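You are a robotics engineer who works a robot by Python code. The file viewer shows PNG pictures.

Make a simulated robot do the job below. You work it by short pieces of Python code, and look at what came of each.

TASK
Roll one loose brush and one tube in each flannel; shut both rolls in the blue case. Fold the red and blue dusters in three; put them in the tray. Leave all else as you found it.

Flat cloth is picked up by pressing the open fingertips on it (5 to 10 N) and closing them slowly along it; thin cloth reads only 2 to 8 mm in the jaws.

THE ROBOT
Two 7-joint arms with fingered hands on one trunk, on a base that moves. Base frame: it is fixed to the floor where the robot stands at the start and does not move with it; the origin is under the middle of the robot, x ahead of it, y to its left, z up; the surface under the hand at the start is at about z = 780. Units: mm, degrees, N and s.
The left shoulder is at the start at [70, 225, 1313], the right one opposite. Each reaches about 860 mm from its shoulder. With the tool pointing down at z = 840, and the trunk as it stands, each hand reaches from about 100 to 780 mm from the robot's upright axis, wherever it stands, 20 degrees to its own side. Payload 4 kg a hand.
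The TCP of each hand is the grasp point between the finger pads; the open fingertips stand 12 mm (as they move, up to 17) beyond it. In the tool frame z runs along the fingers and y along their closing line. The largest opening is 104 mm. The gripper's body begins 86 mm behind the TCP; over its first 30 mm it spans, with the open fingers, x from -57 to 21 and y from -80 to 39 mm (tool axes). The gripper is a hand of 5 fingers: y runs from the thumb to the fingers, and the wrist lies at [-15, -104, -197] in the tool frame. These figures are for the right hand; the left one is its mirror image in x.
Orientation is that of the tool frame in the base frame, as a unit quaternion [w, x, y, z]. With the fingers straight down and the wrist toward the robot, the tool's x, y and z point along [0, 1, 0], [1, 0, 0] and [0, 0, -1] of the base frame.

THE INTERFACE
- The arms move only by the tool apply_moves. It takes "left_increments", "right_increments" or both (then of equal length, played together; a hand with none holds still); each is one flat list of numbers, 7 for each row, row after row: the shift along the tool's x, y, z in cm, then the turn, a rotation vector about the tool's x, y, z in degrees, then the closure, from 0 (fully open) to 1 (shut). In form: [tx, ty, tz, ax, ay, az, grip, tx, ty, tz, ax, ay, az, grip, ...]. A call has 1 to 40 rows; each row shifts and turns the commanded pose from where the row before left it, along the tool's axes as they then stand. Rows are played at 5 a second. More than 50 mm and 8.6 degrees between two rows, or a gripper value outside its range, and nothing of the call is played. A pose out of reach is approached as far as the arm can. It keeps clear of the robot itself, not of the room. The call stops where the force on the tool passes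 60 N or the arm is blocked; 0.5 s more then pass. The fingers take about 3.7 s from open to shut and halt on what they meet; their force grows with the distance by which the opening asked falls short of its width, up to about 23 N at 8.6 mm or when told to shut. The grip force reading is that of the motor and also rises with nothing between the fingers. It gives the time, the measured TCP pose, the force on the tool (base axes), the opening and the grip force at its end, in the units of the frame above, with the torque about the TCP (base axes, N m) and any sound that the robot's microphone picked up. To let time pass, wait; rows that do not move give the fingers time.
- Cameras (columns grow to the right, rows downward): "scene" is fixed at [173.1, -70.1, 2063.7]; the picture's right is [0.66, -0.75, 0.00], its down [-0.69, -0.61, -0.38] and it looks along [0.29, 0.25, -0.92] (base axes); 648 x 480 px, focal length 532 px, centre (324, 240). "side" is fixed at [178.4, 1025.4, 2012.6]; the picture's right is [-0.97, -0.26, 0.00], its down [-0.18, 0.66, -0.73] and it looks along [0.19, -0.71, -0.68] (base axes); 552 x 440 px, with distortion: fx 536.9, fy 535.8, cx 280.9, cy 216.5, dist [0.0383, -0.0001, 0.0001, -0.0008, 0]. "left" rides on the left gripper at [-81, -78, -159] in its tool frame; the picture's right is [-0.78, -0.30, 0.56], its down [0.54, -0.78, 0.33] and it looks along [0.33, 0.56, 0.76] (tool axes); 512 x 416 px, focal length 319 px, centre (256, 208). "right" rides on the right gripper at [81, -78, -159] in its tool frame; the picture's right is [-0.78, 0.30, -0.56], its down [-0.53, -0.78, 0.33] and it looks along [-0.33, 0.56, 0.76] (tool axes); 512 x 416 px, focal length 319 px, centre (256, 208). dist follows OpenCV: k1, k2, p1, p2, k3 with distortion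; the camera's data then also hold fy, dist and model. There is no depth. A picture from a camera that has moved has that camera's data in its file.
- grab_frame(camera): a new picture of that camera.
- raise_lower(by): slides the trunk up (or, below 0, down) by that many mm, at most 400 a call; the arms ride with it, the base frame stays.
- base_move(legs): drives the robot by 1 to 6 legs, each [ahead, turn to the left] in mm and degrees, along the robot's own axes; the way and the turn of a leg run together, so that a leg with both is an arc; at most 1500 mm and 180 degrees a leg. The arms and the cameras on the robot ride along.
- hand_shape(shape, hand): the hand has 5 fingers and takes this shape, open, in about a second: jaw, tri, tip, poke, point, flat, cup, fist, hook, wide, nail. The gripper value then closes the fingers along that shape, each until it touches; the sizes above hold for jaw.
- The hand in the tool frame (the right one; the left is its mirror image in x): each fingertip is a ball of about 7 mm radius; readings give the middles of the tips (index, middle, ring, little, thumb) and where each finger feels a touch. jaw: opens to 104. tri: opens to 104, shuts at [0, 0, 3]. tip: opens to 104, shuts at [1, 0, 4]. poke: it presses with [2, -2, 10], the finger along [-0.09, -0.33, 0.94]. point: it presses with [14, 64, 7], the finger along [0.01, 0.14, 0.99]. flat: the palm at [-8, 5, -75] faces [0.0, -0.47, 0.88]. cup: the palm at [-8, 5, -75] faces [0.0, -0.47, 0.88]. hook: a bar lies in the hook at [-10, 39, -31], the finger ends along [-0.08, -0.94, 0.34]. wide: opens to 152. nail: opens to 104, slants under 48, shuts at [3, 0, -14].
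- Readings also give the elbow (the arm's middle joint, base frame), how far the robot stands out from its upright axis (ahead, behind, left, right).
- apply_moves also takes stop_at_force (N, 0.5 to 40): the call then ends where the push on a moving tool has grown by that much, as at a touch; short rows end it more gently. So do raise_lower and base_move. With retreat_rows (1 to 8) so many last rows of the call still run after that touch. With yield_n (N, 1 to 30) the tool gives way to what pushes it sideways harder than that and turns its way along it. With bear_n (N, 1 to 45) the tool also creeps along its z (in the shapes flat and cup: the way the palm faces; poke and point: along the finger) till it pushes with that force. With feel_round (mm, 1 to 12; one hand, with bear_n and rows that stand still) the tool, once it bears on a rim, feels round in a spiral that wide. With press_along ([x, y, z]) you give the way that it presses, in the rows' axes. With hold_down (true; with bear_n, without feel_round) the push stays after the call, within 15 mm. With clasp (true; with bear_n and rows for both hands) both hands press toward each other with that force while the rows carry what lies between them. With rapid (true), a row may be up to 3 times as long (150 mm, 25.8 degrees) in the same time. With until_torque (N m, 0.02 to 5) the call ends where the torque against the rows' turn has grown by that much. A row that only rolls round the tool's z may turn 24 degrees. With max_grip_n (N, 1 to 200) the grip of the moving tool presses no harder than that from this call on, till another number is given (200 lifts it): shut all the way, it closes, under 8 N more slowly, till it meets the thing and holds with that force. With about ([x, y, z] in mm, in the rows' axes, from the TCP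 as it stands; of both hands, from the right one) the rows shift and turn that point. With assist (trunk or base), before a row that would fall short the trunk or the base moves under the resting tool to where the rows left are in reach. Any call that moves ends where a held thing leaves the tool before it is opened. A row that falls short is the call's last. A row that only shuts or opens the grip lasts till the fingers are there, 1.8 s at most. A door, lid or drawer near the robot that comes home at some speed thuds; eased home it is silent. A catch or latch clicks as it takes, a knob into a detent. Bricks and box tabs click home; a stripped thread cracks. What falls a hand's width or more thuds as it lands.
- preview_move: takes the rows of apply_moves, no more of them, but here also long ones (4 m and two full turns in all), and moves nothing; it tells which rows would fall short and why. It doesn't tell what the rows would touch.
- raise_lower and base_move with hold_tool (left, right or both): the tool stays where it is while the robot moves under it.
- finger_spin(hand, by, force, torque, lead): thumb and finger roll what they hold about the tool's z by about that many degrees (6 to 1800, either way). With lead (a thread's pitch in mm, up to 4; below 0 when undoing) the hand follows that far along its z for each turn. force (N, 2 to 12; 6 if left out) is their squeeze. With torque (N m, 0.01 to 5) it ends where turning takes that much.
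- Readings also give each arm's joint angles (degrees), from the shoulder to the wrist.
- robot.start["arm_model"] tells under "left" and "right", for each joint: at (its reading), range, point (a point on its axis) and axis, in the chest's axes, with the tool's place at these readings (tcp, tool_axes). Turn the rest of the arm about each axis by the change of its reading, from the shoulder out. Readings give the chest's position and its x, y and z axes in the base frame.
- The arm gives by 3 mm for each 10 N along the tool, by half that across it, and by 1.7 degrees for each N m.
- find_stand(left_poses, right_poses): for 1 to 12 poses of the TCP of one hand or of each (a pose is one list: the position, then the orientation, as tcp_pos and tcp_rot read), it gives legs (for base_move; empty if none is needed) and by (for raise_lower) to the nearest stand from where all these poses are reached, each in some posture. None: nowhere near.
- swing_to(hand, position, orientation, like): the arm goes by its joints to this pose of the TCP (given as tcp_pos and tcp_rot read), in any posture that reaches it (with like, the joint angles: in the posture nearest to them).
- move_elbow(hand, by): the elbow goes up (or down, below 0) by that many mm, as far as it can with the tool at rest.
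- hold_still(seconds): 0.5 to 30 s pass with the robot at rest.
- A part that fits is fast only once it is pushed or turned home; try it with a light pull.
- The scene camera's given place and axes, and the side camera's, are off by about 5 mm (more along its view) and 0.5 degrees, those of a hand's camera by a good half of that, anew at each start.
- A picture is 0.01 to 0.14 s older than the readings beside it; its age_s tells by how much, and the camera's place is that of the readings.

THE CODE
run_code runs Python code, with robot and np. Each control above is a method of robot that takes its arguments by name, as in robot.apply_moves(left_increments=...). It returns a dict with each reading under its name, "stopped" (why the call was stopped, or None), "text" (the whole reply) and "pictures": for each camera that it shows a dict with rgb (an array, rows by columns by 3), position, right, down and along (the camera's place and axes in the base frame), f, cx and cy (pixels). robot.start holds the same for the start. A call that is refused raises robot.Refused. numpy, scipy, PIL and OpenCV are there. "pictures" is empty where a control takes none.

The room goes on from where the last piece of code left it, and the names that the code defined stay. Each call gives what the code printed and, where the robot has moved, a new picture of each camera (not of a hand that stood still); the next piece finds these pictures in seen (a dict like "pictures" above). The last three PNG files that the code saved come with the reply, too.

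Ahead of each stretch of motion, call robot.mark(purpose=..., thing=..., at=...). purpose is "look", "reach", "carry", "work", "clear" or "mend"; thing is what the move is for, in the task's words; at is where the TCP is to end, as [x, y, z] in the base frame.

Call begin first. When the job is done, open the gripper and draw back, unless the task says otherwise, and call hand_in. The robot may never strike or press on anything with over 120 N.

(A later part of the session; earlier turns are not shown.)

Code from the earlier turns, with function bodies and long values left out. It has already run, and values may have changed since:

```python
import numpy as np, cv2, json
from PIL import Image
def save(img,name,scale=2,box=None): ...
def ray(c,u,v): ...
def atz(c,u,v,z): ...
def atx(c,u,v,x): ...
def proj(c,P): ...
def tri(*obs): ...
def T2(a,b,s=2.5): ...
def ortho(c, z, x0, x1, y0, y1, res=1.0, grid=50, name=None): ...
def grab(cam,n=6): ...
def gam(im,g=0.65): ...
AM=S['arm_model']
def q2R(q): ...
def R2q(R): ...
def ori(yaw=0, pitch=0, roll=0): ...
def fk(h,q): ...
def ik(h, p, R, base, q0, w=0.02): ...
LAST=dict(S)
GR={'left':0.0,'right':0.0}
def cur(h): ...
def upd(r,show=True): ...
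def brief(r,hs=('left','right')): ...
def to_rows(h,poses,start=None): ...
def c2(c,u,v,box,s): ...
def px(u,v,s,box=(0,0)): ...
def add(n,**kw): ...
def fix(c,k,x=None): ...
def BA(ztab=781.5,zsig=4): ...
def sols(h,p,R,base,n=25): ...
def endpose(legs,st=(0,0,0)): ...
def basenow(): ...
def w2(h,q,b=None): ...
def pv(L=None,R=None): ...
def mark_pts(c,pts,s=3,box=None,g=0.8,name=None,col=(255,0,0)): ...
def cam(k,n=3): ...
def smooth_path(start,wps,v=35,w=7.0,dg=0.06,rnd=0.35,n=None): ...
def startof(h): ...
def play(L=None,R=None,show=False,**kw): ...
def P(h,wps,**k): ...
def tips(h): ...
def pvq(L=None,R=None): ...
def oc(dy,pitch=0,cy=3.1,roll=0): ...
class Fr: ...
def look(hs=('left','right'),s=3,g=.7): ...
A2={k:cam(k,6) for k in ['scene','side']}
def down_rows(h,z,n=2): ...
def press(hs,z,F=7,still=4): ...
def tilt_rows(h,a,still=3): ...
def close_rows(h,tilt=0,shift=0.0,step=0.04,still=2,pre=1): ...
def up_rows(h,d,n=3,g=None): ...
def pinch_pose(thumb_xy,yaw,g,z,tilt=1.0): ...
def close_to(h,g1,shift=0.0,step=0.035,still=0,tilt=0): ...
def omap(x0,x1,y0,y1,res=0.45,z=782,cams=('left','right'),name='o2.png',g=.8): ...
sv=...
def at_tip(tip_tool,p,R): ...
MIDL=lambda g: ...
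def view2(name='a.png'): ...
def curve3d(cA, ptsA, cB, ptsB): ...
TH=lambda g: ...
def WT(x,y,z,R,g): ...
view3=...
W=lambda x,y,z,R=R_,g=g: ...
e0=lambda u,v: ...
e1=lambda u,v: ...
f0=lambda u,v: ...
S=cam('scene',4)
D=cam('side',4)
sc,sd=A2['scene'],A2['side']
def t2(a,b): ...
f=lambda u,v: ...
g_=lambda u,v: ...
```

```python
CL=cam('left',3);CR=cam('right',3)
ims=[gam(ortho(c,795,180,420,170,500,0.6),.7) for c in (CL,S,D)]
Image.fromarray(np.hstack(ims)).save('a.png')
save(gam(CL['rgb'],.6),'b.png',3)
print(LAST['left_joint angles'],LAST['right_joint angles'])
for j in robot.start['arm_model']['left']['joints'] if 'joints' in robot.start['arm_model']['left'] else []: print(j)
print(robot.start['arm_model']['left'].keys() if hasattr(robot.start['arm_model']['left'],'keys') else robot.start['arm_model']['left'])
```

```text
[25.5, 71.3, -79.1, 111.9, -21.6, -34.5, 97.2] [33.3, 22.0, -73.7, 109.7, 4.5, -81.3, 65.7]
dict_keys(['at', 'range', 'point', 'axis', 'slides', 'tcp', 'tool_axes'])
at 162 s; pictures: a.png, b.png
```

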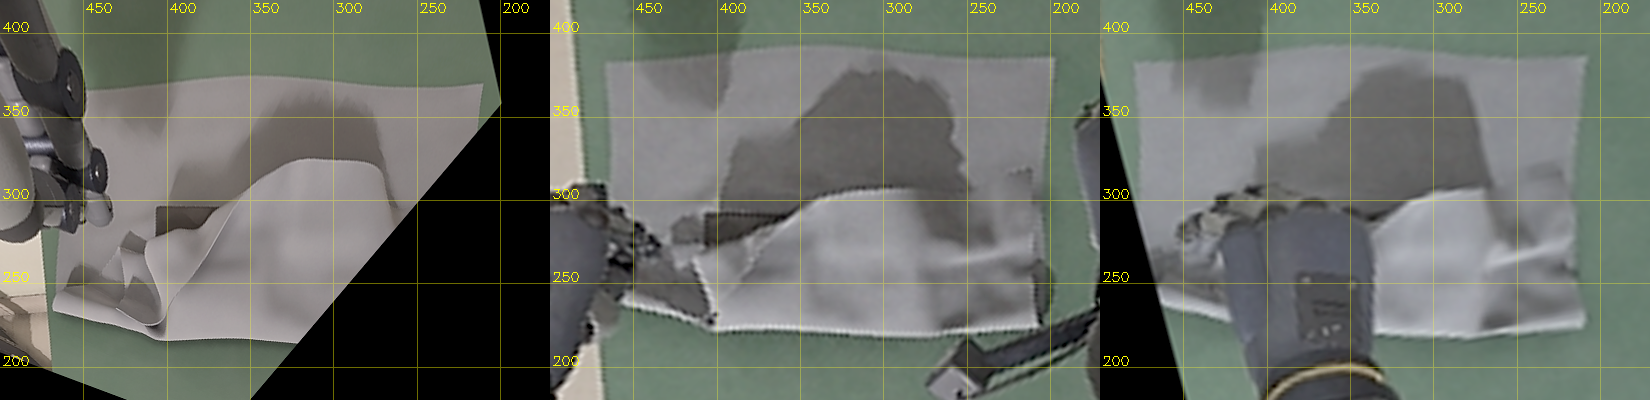

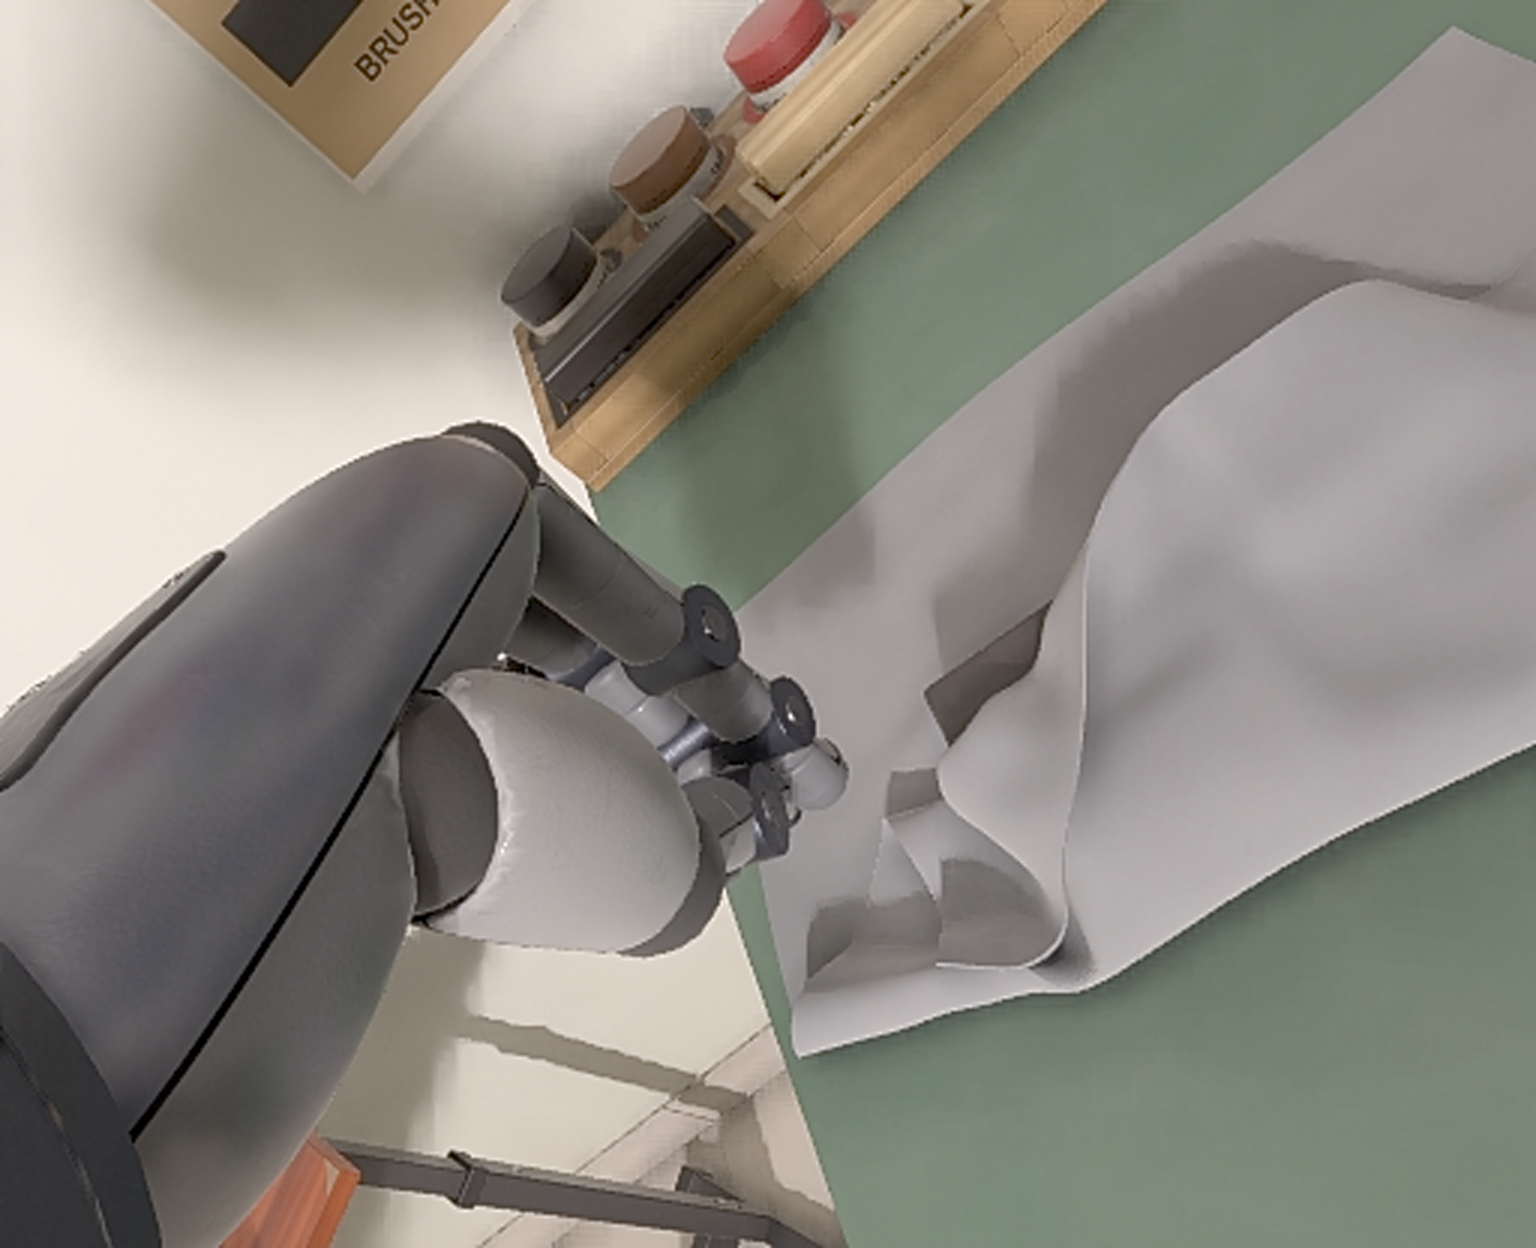

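```python
print(AM['left']['range']);print(AM['right']['range'])
def sweep(h,p,base,dy=0,roll=0,cy=0,a0=10,a1=-110,q0=None):
    q=np.array(q0 if q0 is not None else LAST[h+'_joint angles'],float);last=None
    for a in range(a0,a1-1,-10):
        q2,e,pts=ik(h,p,oc(dy,a,cy,roll),base,q)
        if e>2: break
        q=q2;last=(a,q.round(0).tolist(),pts[3].round(0).tolist(),pts[5].round(0).tolist())
    return last
b0=basenow();print(b0)
for h in ('left','right'):
  for bx in (-140,-60):
    for cz in (1313,1420):
      for roll in ((0,-20,20)):
        print(h,bx,cz,roll,sweep(h,(265,335,815),(bx,b0[1],b0[2],cz),roll=roll))
```

```text
[[-66.0, 170.0], [-23.0, 147.0], [-147.0, 147.0], [2.0, 144.0], [-164.0, 164.0], [-115.0, 115.0], [-172.0, 172.0]]
[[-66.0, 170.0], [-23.0, 147.0], [-147.0, 147.0], [2.0, 144.0], [-164.0, 164.0], [-115.0, 115.0], [-172.0, 172.0]]
(-136.8, 94.6, 3.9, 1313.4)
left -140 1313 0 (-80, [54.0, 7.0, -82.0, 17.0, 81.0, -100.0, 6.0], [182.0, 364.0, 1124.0], [441.0, 350.0, 952.0])
left -140 1313 -20 (-80, [56.0, 17.0, -97.0, 25.0, 110.0, -93.0, 18.0], [174.0, 421.0, 1133.0], [424.0, 417.0, 949.0])
left -140 1313 20 (-80, [52.0, 4.0, -74.0, 23.0, 58.0, -104.0, -0.0], [177.0, 344.0, 1113.0], [434.0, 282.0, 951.0])
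left -140 1420 0 (-60, [47.0, 14.0, -84.0, 31.0, 78.0, -74.0, 14.0], [148.0, 402.0, 1200.0], [384.0, 350.0, 1004.0])
left -140 1420 -20 (-60, [50.0, 20.0, -103.0, 30.0, 113.0, -65.0, 12.0], [149.0, 433.0, 1215.0], [369.0, 417.0, 996.0])
left -140 1420 20 (-60, [43.0, 8.0, -74.0, 32.0, 50.0, -81.0, 11.0], [143.0, 367.0, 1185.0], [378.0, 282.0, 1001.0])
left -60 1313 0 (-90, [47.0, 20.0, -82.0, 42.0, 85.0, -106.0, 20.0], [222.0, 431.0, 1099.0], [462.0, 350.0, 920.0])
left -60 1313 -20 (-100, [49.0, 14.0, -98.0, 18.0, 112.0, -107.0, 18.0], [233.0, 400.0, 1098.0], [461.0, 417.0, 887.0])
left -60 1313 20 (-100, [47.0, -3.0, -76.0, 8.0, 59.0, -112.0, -10.0], [239.0, 305.0, 1092.0], [470.0, 282.0, 886.0])
left -60 1420 0 (-70, [42.0, 21.0, -86.0, 44.0, 79.0, -80.0, 20.0], [200.0, 437.0, 1188.0], [415.0, 350.0, 981.0])
left -60 1420 -20 (-70, [50.0, 26.0, -112.0, 44.0, 119.0, -65.0, 19.0], [215.0, 467.0, 1220.0], [399.0, 417.0, 975.0])
left -60 1420 20 (-70, [37.0, 14.0, -75.0, 45.0, 53.0, -90.0, 15.0], [190.0, 401.0, 1165.0], [408.0, 282.0, 978.0])
right -140 1313 0 (-20, [43.0, -22.0, -79.0, 49.0, 21.0, -78.0, 77.0], [140.0, 30.0, 1096.0], [234.0, 320.0, 1036.0])
right -140 1313 -20 None
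right -140 1313 20 (-50, [41.0, -22.0, -51.0, 35.0, 40.0, -73.0, 60.0], [143.0, 25.0, 1095.0], [336.0, 253.0, 1011.0])
right -140 1420 0 None
right -140 1420 -20 None
right -140 1420 20 (-30, [40.0, -22.0, -88.0, 25.0, 47.0, -41.0, 73.0], [128.0, 30.0, 1193.0], [264.0, 252.0, 1024.0])
right -60 1313 0 (-40, [42.0, -22.0, -79.0, 49.0, 41.0, -82.0, 74.0], [218.0, 30.0, 1094.0], [312.0, 320.0, 1033.0])
right -60 1313 -20 None
right -60 1313 20 (-70, [42.0, -22.0, -63.0, 28.0, 65.0, -78.0, 61.0], [222.0, 29.0, 1097.0], [399.0, 253.0, 975.0])
right -60 1420 0 None
right -60 1420 -20 None
right -60 1420 20 (-40, [29.0, -18.0, -70.0, 39.0, 33.0, -54.0, 72.0], [172.0, 4.0, 1154.0], [301.0, 253.0, 1020.0])
at 162 s; pictures: none, as the robot has not moved
```

```python
CL=cam('left',3);CR=cam('right',3)
a=gam(ortho(CL,782,270,410,330,490,0.25,grid=10),.7);b=gam(ortho(CR,782,270,410,180,340,0.25,grid=10),.7)
Image.fromarray(np.hstack([a,b])).save('a.png')
print(GR,cur('left')[0],cur('right')[0])
```

```text
{'left': 1.0, 'right': 0.55} [262.  431.7 835.3] [294.4 125.  880.2]
at 162 s; pictures: a.png
```

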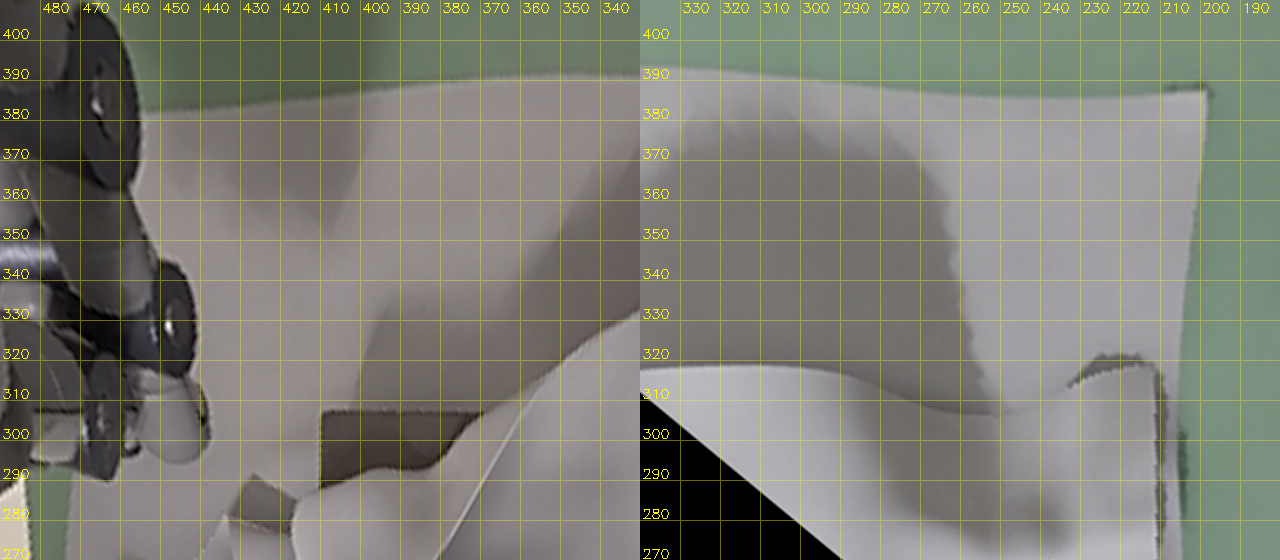

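```python
g0=0.6
pl=pinch_pose((321,442),-9,g0,797,0.7); pr=pinch_pose((324,236),9,g0,797,0.7)
print(pl[0],pr[0])
L=P('left',[(pl[0]+[-25,0,42],pl[1],0.7),(pl[0]+[0,0,22],pl[1],g0),pl],n=12)
R=P('right',[(pr[0]+[-8,-25,55],pr[1],g0),(pr[0]+[0,0,22],pr[1],g0),pr],n=12)
def carry(h,y,dy):
    return [WT(x,y,z,oc(dy,a,0),1.0) for x,z,a in ((312,812,5),(290,832,14),(262,840,24),(238,834,31),(222,824,35))]
ok=pvq(L+carry('left',440,-9),R+carry('right',238,9))
if ok:
    robot.mark(purpose='reach',thing='far edge of the grey flannel',at=pl[0].tolist())
    play(L,R)
    print(tips('left'),tips('right'))
    omap(270,410,180,490,0.4)
```

```text
[348.5 437.7 797. ] [351.5 240.3 797. ]
PREVIEW 17 every row is in reach
t 164.9 stopped None
  left [347.9, 437.6, 797.0] F [-0.2, 1.6, 0.2] gap 42.0 gf 0.1 q [48.4, 57.9, -92.0, 89.8, 25.6, -26.1, 59.0]
  right [351.0, 240.1, 797.6] F [-0.7, -0.4, 1.1] gap 43.2 gf 0.1 q [39.5, -2.2, -80.6, 68.1, 3.2, -68.0, 75.1]
   err left [-0.6 -0.1  0. ] 0.3
   err right [-0.5 -0.2  0.6] 0.5
    ["left joints allow a turn about the tool's z of: [20.0, -180.0]", "right joints allow a turn about the tool's z of: [20.0, -60.0]"]
[[374.4 427.  792.5]
 [377.5 444.2 791.8]
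 [378.9 460.8 796.4]
 [384.1 475.  808.9]
 [319.2 442.2 794.7]] [[377.4 250.7 793.7]
 [380.2 233.8 793.9]
 [384.  217.5 797.7]
 [387.5 202.5 809.3]
 [322.5 235.5 795.3]]
at 165 s; pictures: scene, right, left, side, o2.png
```

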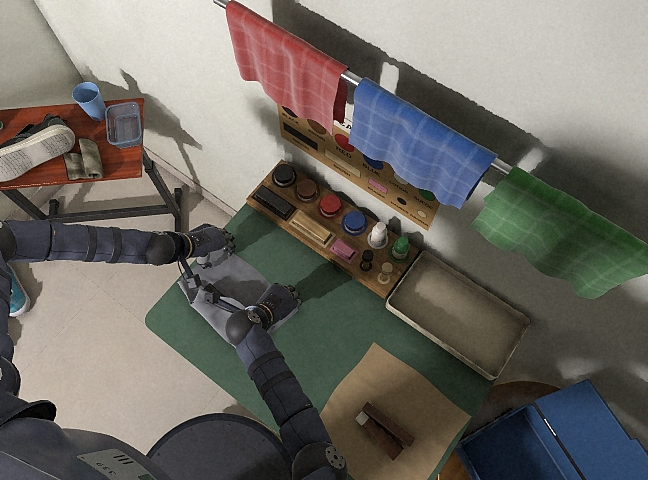

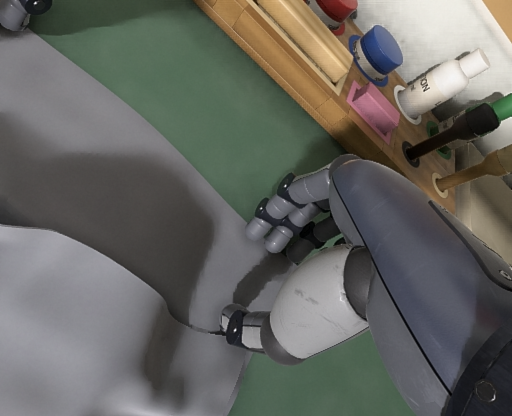

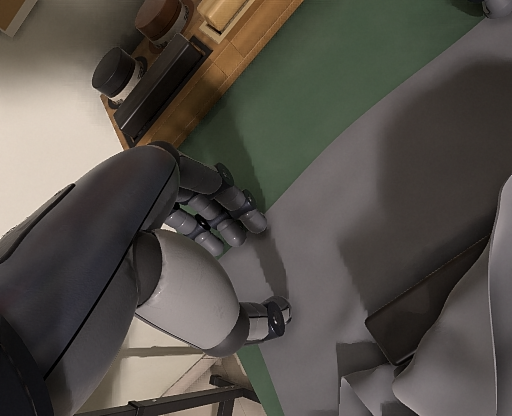

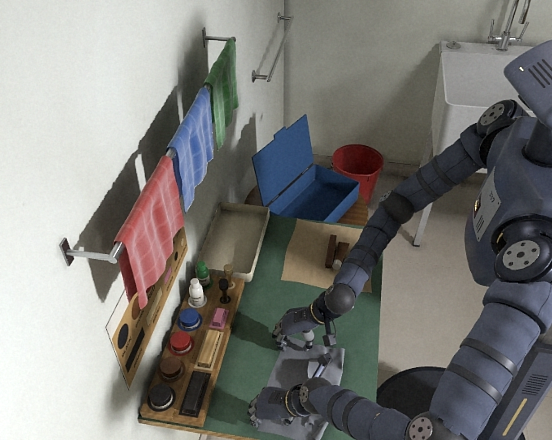

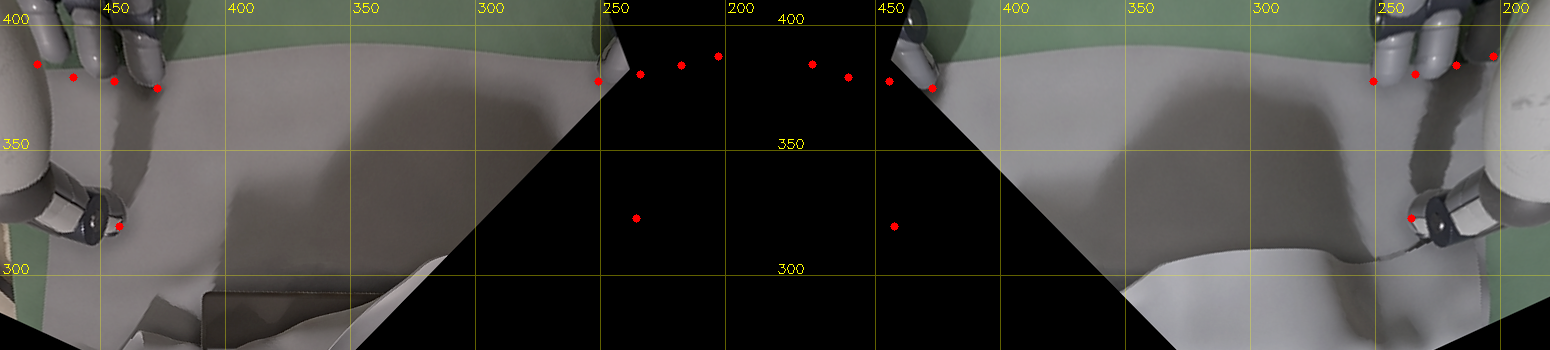

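```python
robot.mark(purpose='work',thing='pinch the far edge of the grey flannel',at=[328,440,791])
def pinch_rows(h,z=791,shift=None,step=0.04,pre=3,still=2):
    p,R=startof(h);g=GR[h];p=np.array([p[0],p[1],z])
    if shift is None: shift=-52*(1-g)
    d=R.apply([0,1,0]);d[2]=0;d/=np.linalg.norm(d)
    out=[(p,R,g)]*(pre+1);n=int(np.ceil((1-g)/step-1e-6))
    for i in range(1,n+1): out.append((p+d*shift*i/n,R,g+(1-g)*i/n))
    return out+[out[-1]]*still
press(['left','right'],791,7,3)
r=play(close_to('left',1.0,-21,0.035,3),close_to('right',1.0,-21,0.035,3),bear_n=7)
view3()
```

```text
t 166.4 stopped None
  left [348.6, 437.6, 790.9] F [-2.1, 3.5, 8.9] gap 41.5 gf 0.1 q [46.9, 57.1, -90.9, 88.3, 23.8, -25.2, 60.0]
  right [351.0, 240.1, 792.2] F [0.9, -0.8, 6.4] gap 43.2 gf 0.2 q [39.0, -2.6, -80.7, 66.8, 2.4, -66.9, 75.6]
   err left [ 0.1 -0.1 -0.1] 0.7
   err right [-0.5 -0.2  1.2] 0.7
    ['left_mean force: [-1.8, 3.38, 9.35]', 'right_mean force: [0.87, -1.13, 5.73]', "left joints allow a turn about the tool's z of: [20.0, -180.0]", "right joints allow a turn about the tool's z of: [20.0, -60.0]"]
t 169.4 stopped stopped in row 13 (right hand): the held thing left the tool; the commanded pose is now the measured one
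  left [332.2, 439.8, 791.2] F [-1.8, 1.6, -1.3] gap 5.5 gf 1.0 q [44.3, 59.4, -89.1, 91.5, 20.8, -25.8, 61.8]
  right [334.6, 238.0, 792.1] F [1.6, -0.6, 2.6] gap 1.2 gf 0.1 q [37.3, -1.2, -80.9, 70.9, 0.9, -69.1, 76.7]
   err left [ 4.4 -1.   0.3] 0.3
   err right [ 4.3  1.2 -0.1] 0.4
    ["left joints allow a turn about the tool's z of: [20.0, -180.0]", "right joints allow a turn about the tool's z of: [20.0, -60.0]", 'stopped in row 13 (right hand): the held thing left the tool; the commanded pose is now the measured one']
at 170 s; pictures: scene, right, left, side, a.png
```

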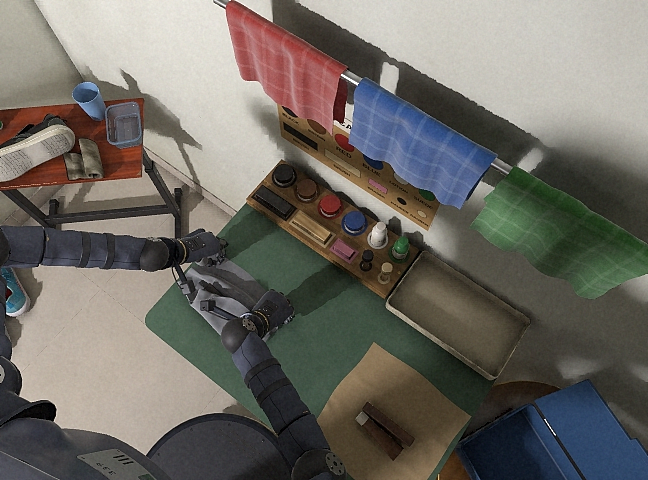

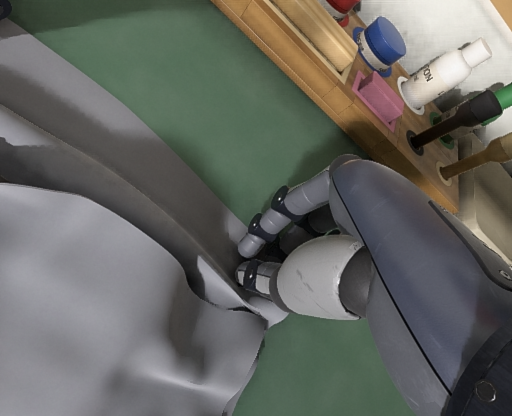

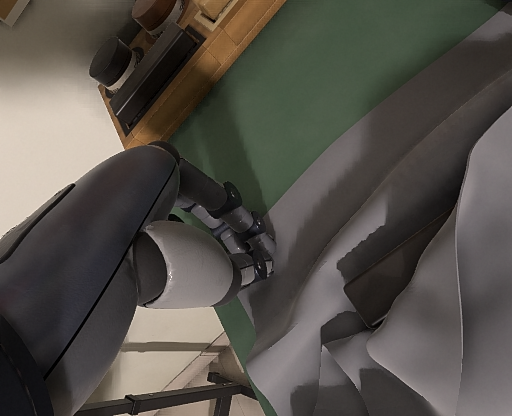

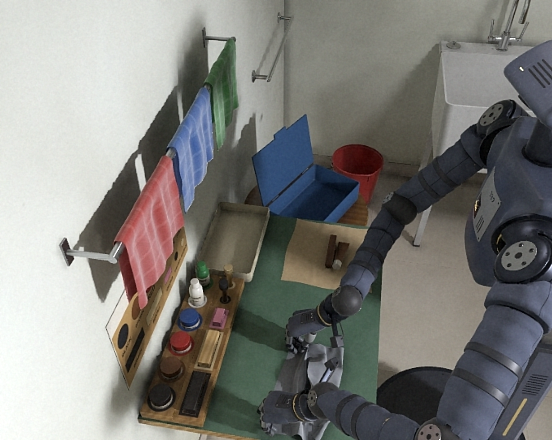

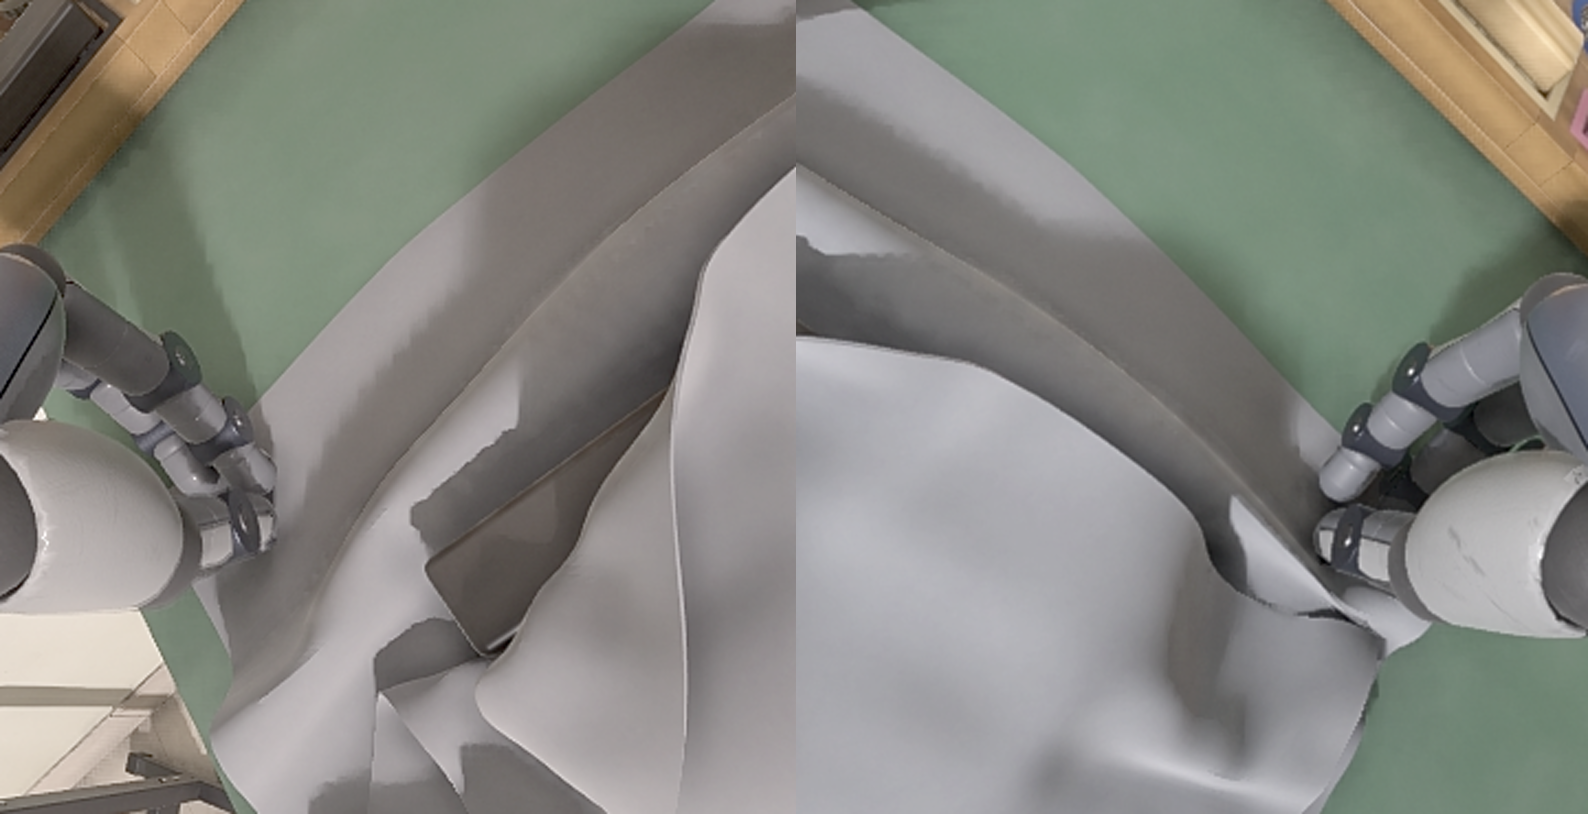

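```python
print(LAST['text'])
print(tips('left'),tips('right'))
CL=cam('left',3);CR=cam('right',3);S=cam('scene',4);D=cam('side',4)
a=gam(ortho(CL,782,230,370,330,490,0.25,grid=20),.7);b=gam(ortho(CR,782,230,370,180,340,0.25,grid=20),.7)
Image.fromarray(np.hstack([a,b])).save('a.png')
save(gam(D['rgb'],.7),'b.png',9,(260,325,370,440))
save(gam(S['rgb'],.7),'c.png',8,(170,240,310,370))
```

```text
t: 169.4
left_tcp_pos: [332.2, 439.8, 791.2]
left_tcp_rot: [0.001, 0.759, 0.651, -0.003]
left_wrist_force: [-1.8, 1.6, -1.3]
left_wrist_torque: [-0.29, -0.31, -0.27]
left_finger_gap: 5.5
left_gripper_force: 1.0
left_shape: jaw
left_fingertips: [[-6.2, 9.6, 4.2], [11.3, 21.3, 4.0], [27.7, 0.2, 1.9], [42.7, 1.4, -12.9], [-0.4, -3.1, 3.3]]
left_joint angles: [44.3, 59.4, -89.1, 91.5, 20.8, -25.8, 61.8]
left_elbow: [28.0, 606.0, 1181.0]
right_tcp_pos: [334.6, 238.0, 792.1]
right_tcp_rot: [-0.001, 0.65, 0.76, 0.0]
right_wrist_force: [1.6, -0.6, 2.6]
right_wrist_torque: [0.0, -0.16, 0.06]
right_finger_gap: 1.2
right_gripper_force: 0.1
right_shape: jaw
right_fingertips: [[5.8, 12.4, 3.4], [-10.9, 9.0, 3.8], [-28.4, 3.6, 1.4], [-43.0, 6.0, -12.5], [0.5, -3.0, 3.0]]
right_joint angles: [37.3, -1.2, -80.9, 70.9, 0.9, -69.1, 76.7]
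right_elbow: [148.0, -85.0, 1053.0]
left joints allow a turn about the tool's z of: [20.0, -180.0]
right joints allow a turn about the tool's z of: [20.0, -60.0]
trunk travel left (down, up): [-808.0, 132.0]
robot x, y, heading: [-140.7, 91.5, 3.9]
stands out: [550.0, 270.0, 570.0, 310.0]
chest position: [-137.0, 94.5, 1313.2]
chest axes: [[0.9977, 0.0679, 0.0001], [-0.0679, 0.9977, -0.0001], [-0.0001, 0.0001, 1.0]]
stopped in row 13 (right hand): the held thing left the tool; the commanded pose is now the measured one
[[340.7 432.2 787. ]
 [355.  447.7 787.1]
 [336.6 467.1 789.1]
 [340.1 481.9 803.8]
 [329.1 439.9 787.9]] [[345.9 245.7 788.7]
 [345.2 228.6 788.3]
 [342.6 210.5 790.7]
 [347.2 196.4 804.5]
 [331.6 238.  789.1]]
at 170 s; pictures: a.png, b.png, c.png
```

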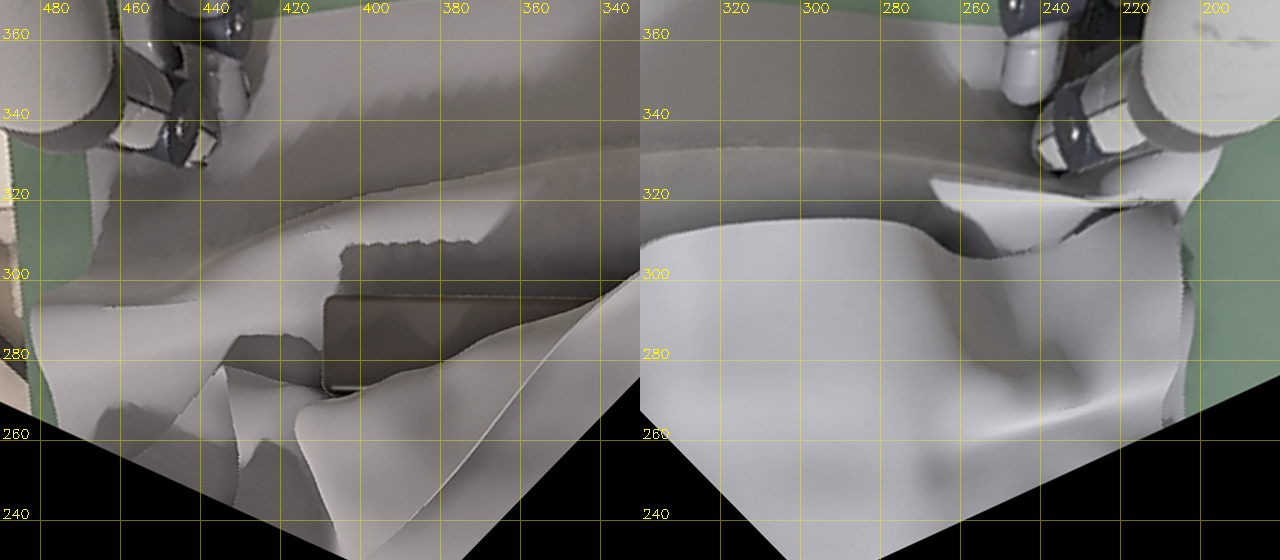

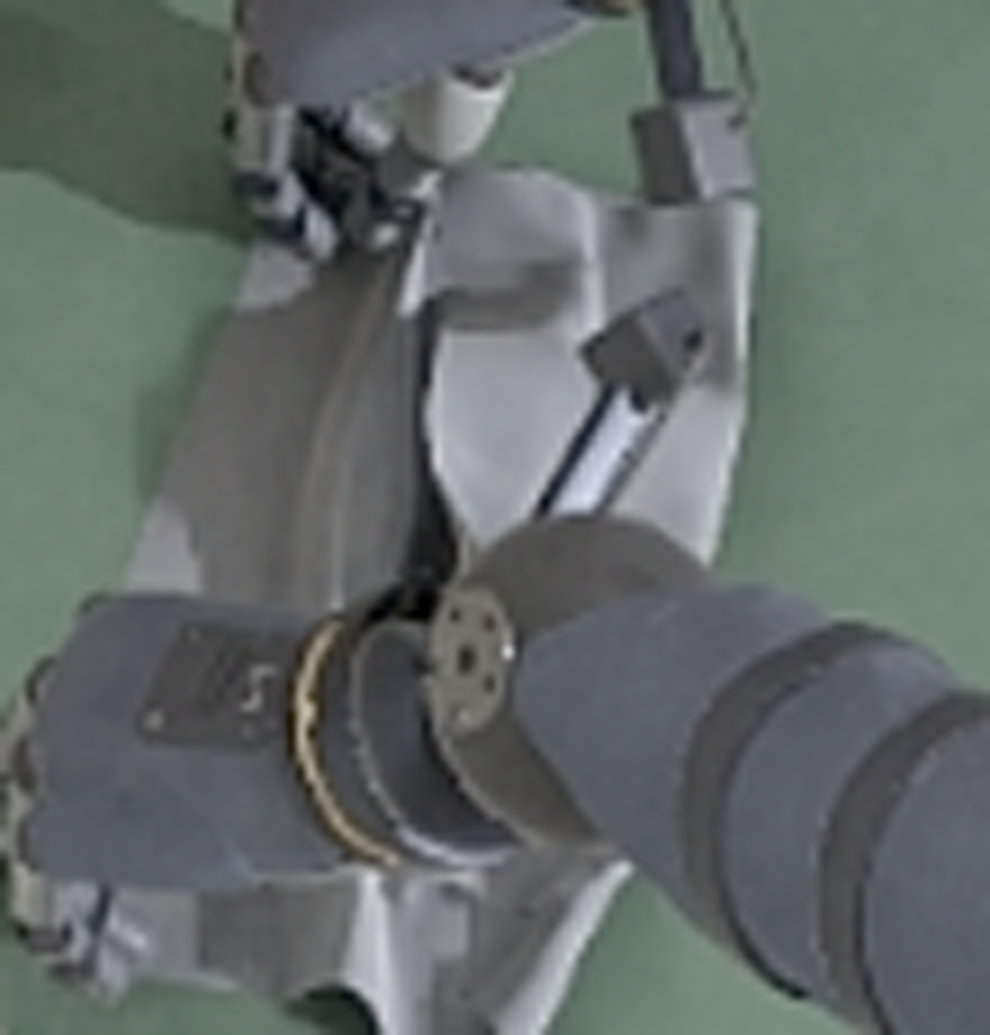

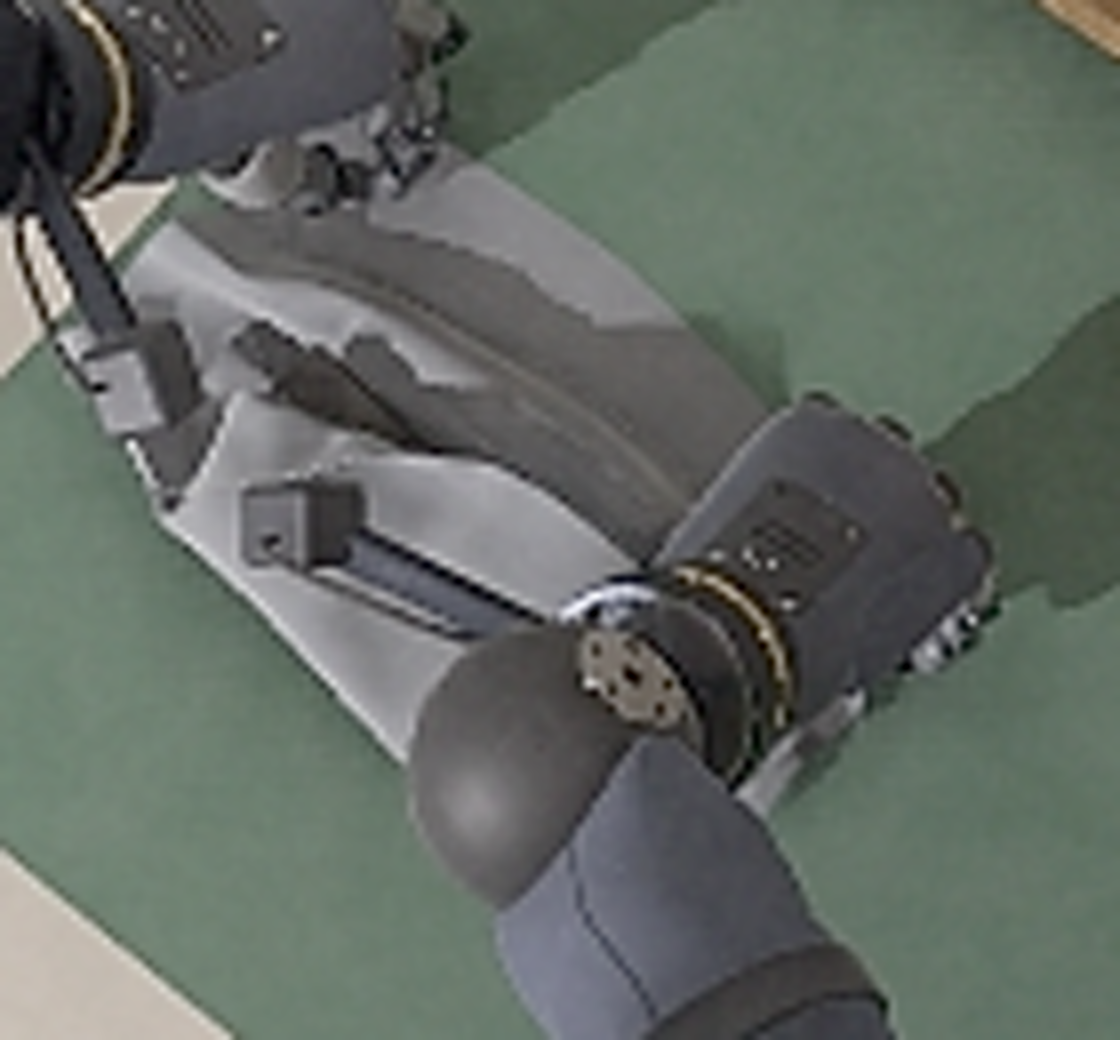

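```python
g0=0.42
pl=pinch_pose((294,446),-9,g0,822,-0.3); pr=pinch_pose((300,240),9,g0,822,-0.3)
robot.mark(purpose='mend',thing='far edge of the grey flannel',at=pl[0].tolist())
L=P('left',[(cur('left')[0]+[0,0,26],pl[1],0.85),pl],n=9)
R=P('right',[(cur('right')[0]+[0,0,26],pr[1],0.85),pr],n=9)
play(L+[L[-1]]*2,R+[R[-1]]*2)
print(tips('left'),tips('right'))
omap(240,410,180,490,0.4)
sv((260,325,370,440),8)
```

```text
t 172.5 stopped None
  left [331.5, 440.1, 822.3] F [-0.9, 2.2, -0.6] gap 58.6 gf 0.1 q [46.8, 62.8, -89.0, 97.3, 23.5, -29.0, 59.9]
  right [336.6, 245.8, 820.7] F [-1.4, -1.8, -0.5] gap 61.2 gf 0.0 q [38.7, -1.6, -79.3, 74.3, 2.3, -73.2, 74.7]
   err left [ 0.8 -0.1  0.3] 0.3
   err right [-0.1 -0.  -1.3] 0.5
    ['left_mean force: [-0.88, 2.11, -0.6]', 'right_mean force: [-1.4, -1.89, -0.63]', "left joints allow a turn about the tool's z of: [20.0, -160.0]", "right joints allow a turn about the tool's z of: [20.0, -70.0]"]
[[367.2 428.6 818.5]
 [368.8 445.6 818.3]
 [372.5 461.7 821.2]
 [376.2 476.7 834.7]
 [293.8 445.9 819.6]] [[372.2 258.  816.5]
 [375.4 240.3 816.5]
 [377.8 224.5 819.4]
 [382.  209.6 832.9]
 [298.9 239.6 817.9]]
at 173 s; pictures: scene, right, left, side, o2.png, a.png
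```

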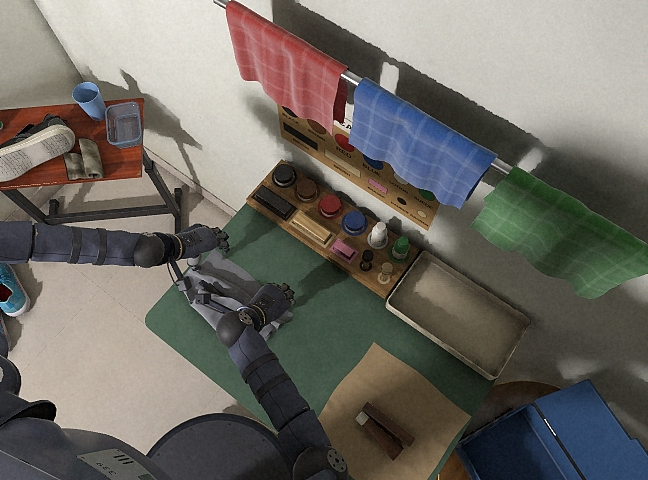

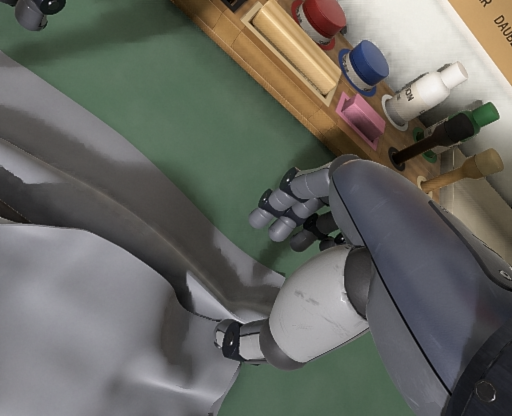

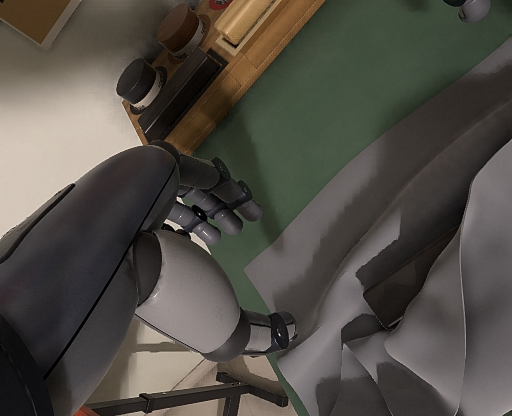

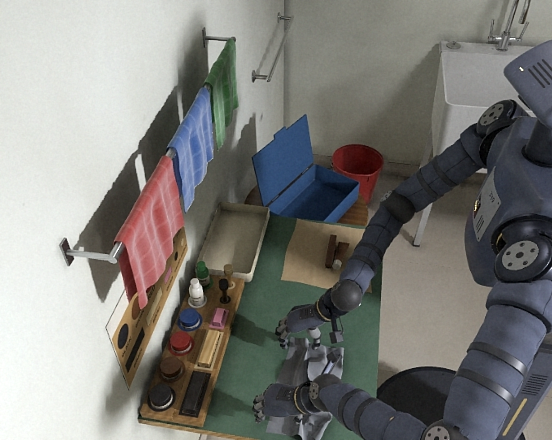

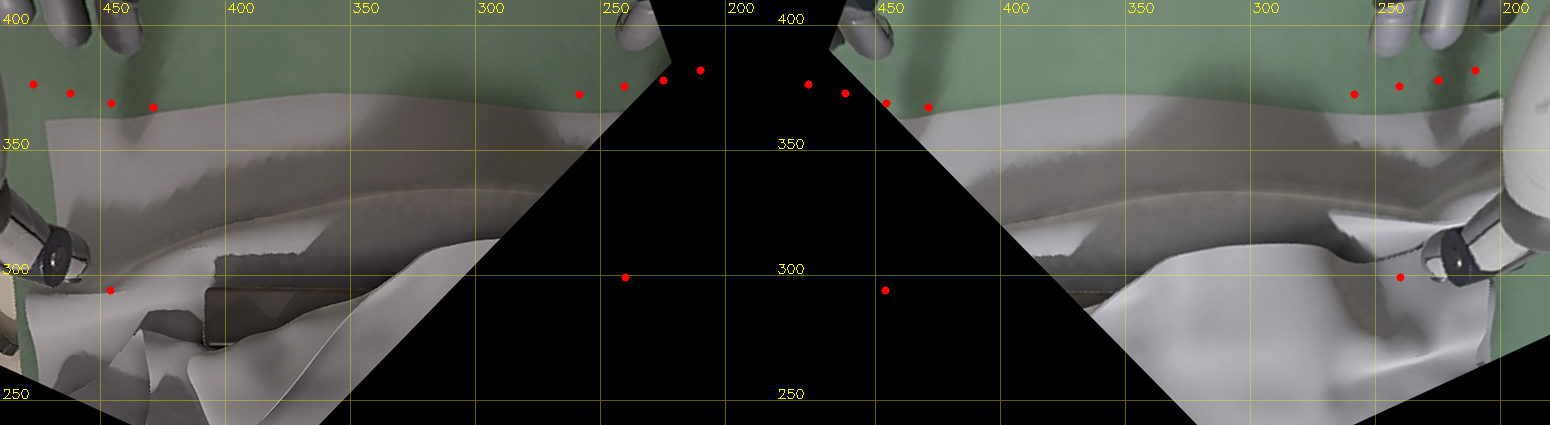

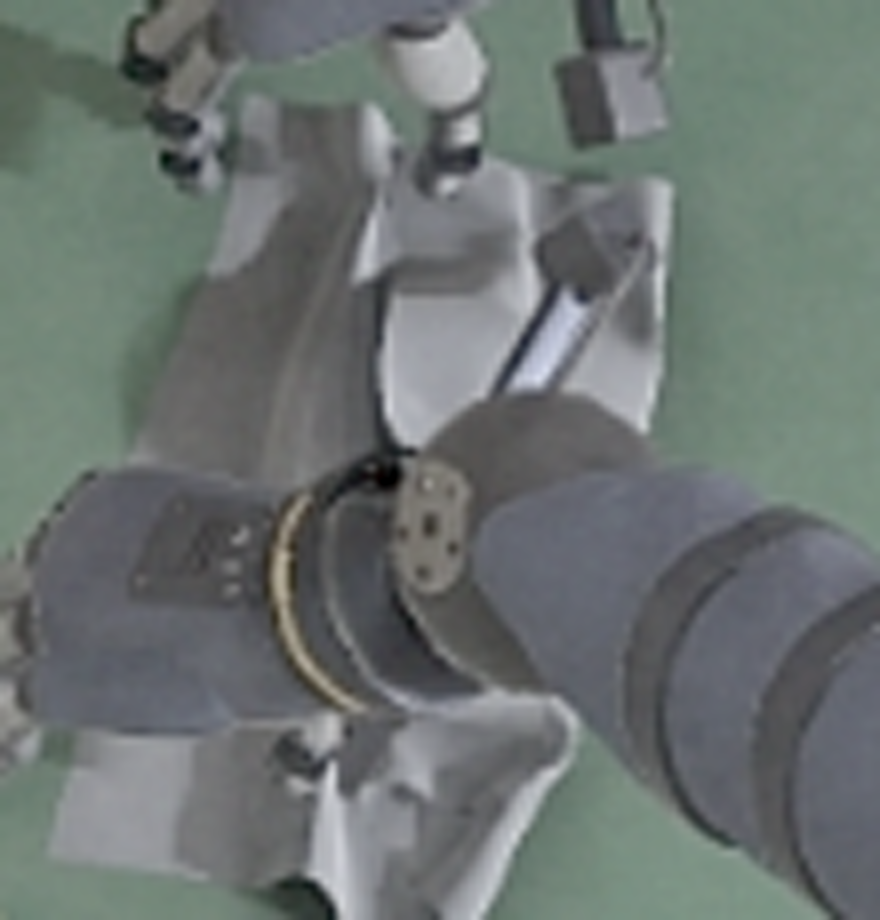

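```python
pl=pinch_pose((286,434),-11,0.47,795,-0.3); pr=pinch_pose((299,244),11,0.58,796,-0.3)
robot.mark(purpose='work',thing='pinch the far edge of the grey flannel',at=[300,432,802])
L=P('left',[(pl[0]+[0,0,20],pl[1],pl[2]),pl],n=4);R=P('right',[(pr[0]+[0,0,20],pr[1],pr[2]),pr],n=4)
if pvq(L,R):
    play(L,R)
    press(['left','right'],791,5,2)
    # draw the ridge up: left spacing 69->33, right 57->33
    a=close_to('left',0.80,-17,0.035,1);b=close_to('right',0.82,-12,0.035,1)
    play(a,b,bear_n=5)
    print(tips('left'),tips('right'))
    view3()
```

```text
PREVIEW 4 every row is in reach
t 173.8 stopped None
  left [320.9, 427.6, 794.9] F [-0.6, 1.1, 0.2] gap 55.4 gf 0.1 q [42.6, 60.3, -87.9, 95.0, 18.4, -27.2, 61.9]
  right [327.9, 249.3, 794.8] F [-1.2, -1.3, 0.9] gap 41.5 gf 0.0 q [39.9, -1.9, -85.5, 71.0, 3.0, -68.9, 78.8]
   err left [ 1.   0.2 -0.1] 0.3
   err right [ 0.6 -0.2 -1.2] 0.2
    ["left joints allow a turn about the tool's z of: [20.0, -170.0]", "right joints allow a turn about the tool's z of: [20.0, -60.0]"]
t 175.0 stopped None
  left [321.1, 427.2, 791.0] F [-0.4, 2.9, 6.5] gap 55.7 gf 0.1 q [42.3, 59.6, -87.8, 94.0, 18.3, -27.0, 61.8]
  right [327.1, 249.9, 792.5] F [-0.6, -1.7, 5.6] gap 43.8 gf 0.0 q [39.7, -2.2, -85.3, 70.2, 3.1, -68.2, 78.6]
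   err left [ 1.2 -0.2  0. ] 0.5
   err right [-0.2  0.4  1.5] 0.1
    ['left_mean force: [-0.09, 2.83, 6.88]', 'right_mean force: [-0.53, -1.69, 6.35]', "left joints allow a turn about the tool's z of: [30.0, -180.0]", "right joints allow a turn about the tool's z of: [20.0, -60.0]"]
t 177.7 stopped None
  left [305.8, 429.5, 789.3] F [2.0, 1.1, 5.9] gap 17.4 gf 3.4 q [38.9, 61.5, -85.7, 96.1, 14.2, -26.5, 64.4]
  right [315.7, 247.5, 791.5] F [1.7, 0.9, 2.5] gap 17.1 gf 0.9 q [38.5, -1.2, -85.7, 72.7, 1.7, -69.5, 79.5]
   err left [ 1.4 -0.9 -1.7] 0.5
   err right [ 0.4 -0.1 -1. ] 0.3
    ['left_touch: [[-9.6, 14.0, 10.8], -, -, -, -]', "left joints allow a turn about the tool's z of: [310.0, -170.0]", "right joints allow a turn about the tool's z of: [20.0, -60.0]"]
[[318.4 422.1 786.4]
 [322.1 437.4 787.5]
 [323.9 455.1 788.1]
 [328.8 468.2 801.6]
 [300.1 429.1 788.7]] [[327.6 256.4 788.1]
 [333.7 239.8 787.8]
 [333.  222.5 791.3]
 [337.9 208.2 803.8]
 [305.3 245.5 789.6]]
at 178 s; pictures: scene, right, left, side, a.png
```

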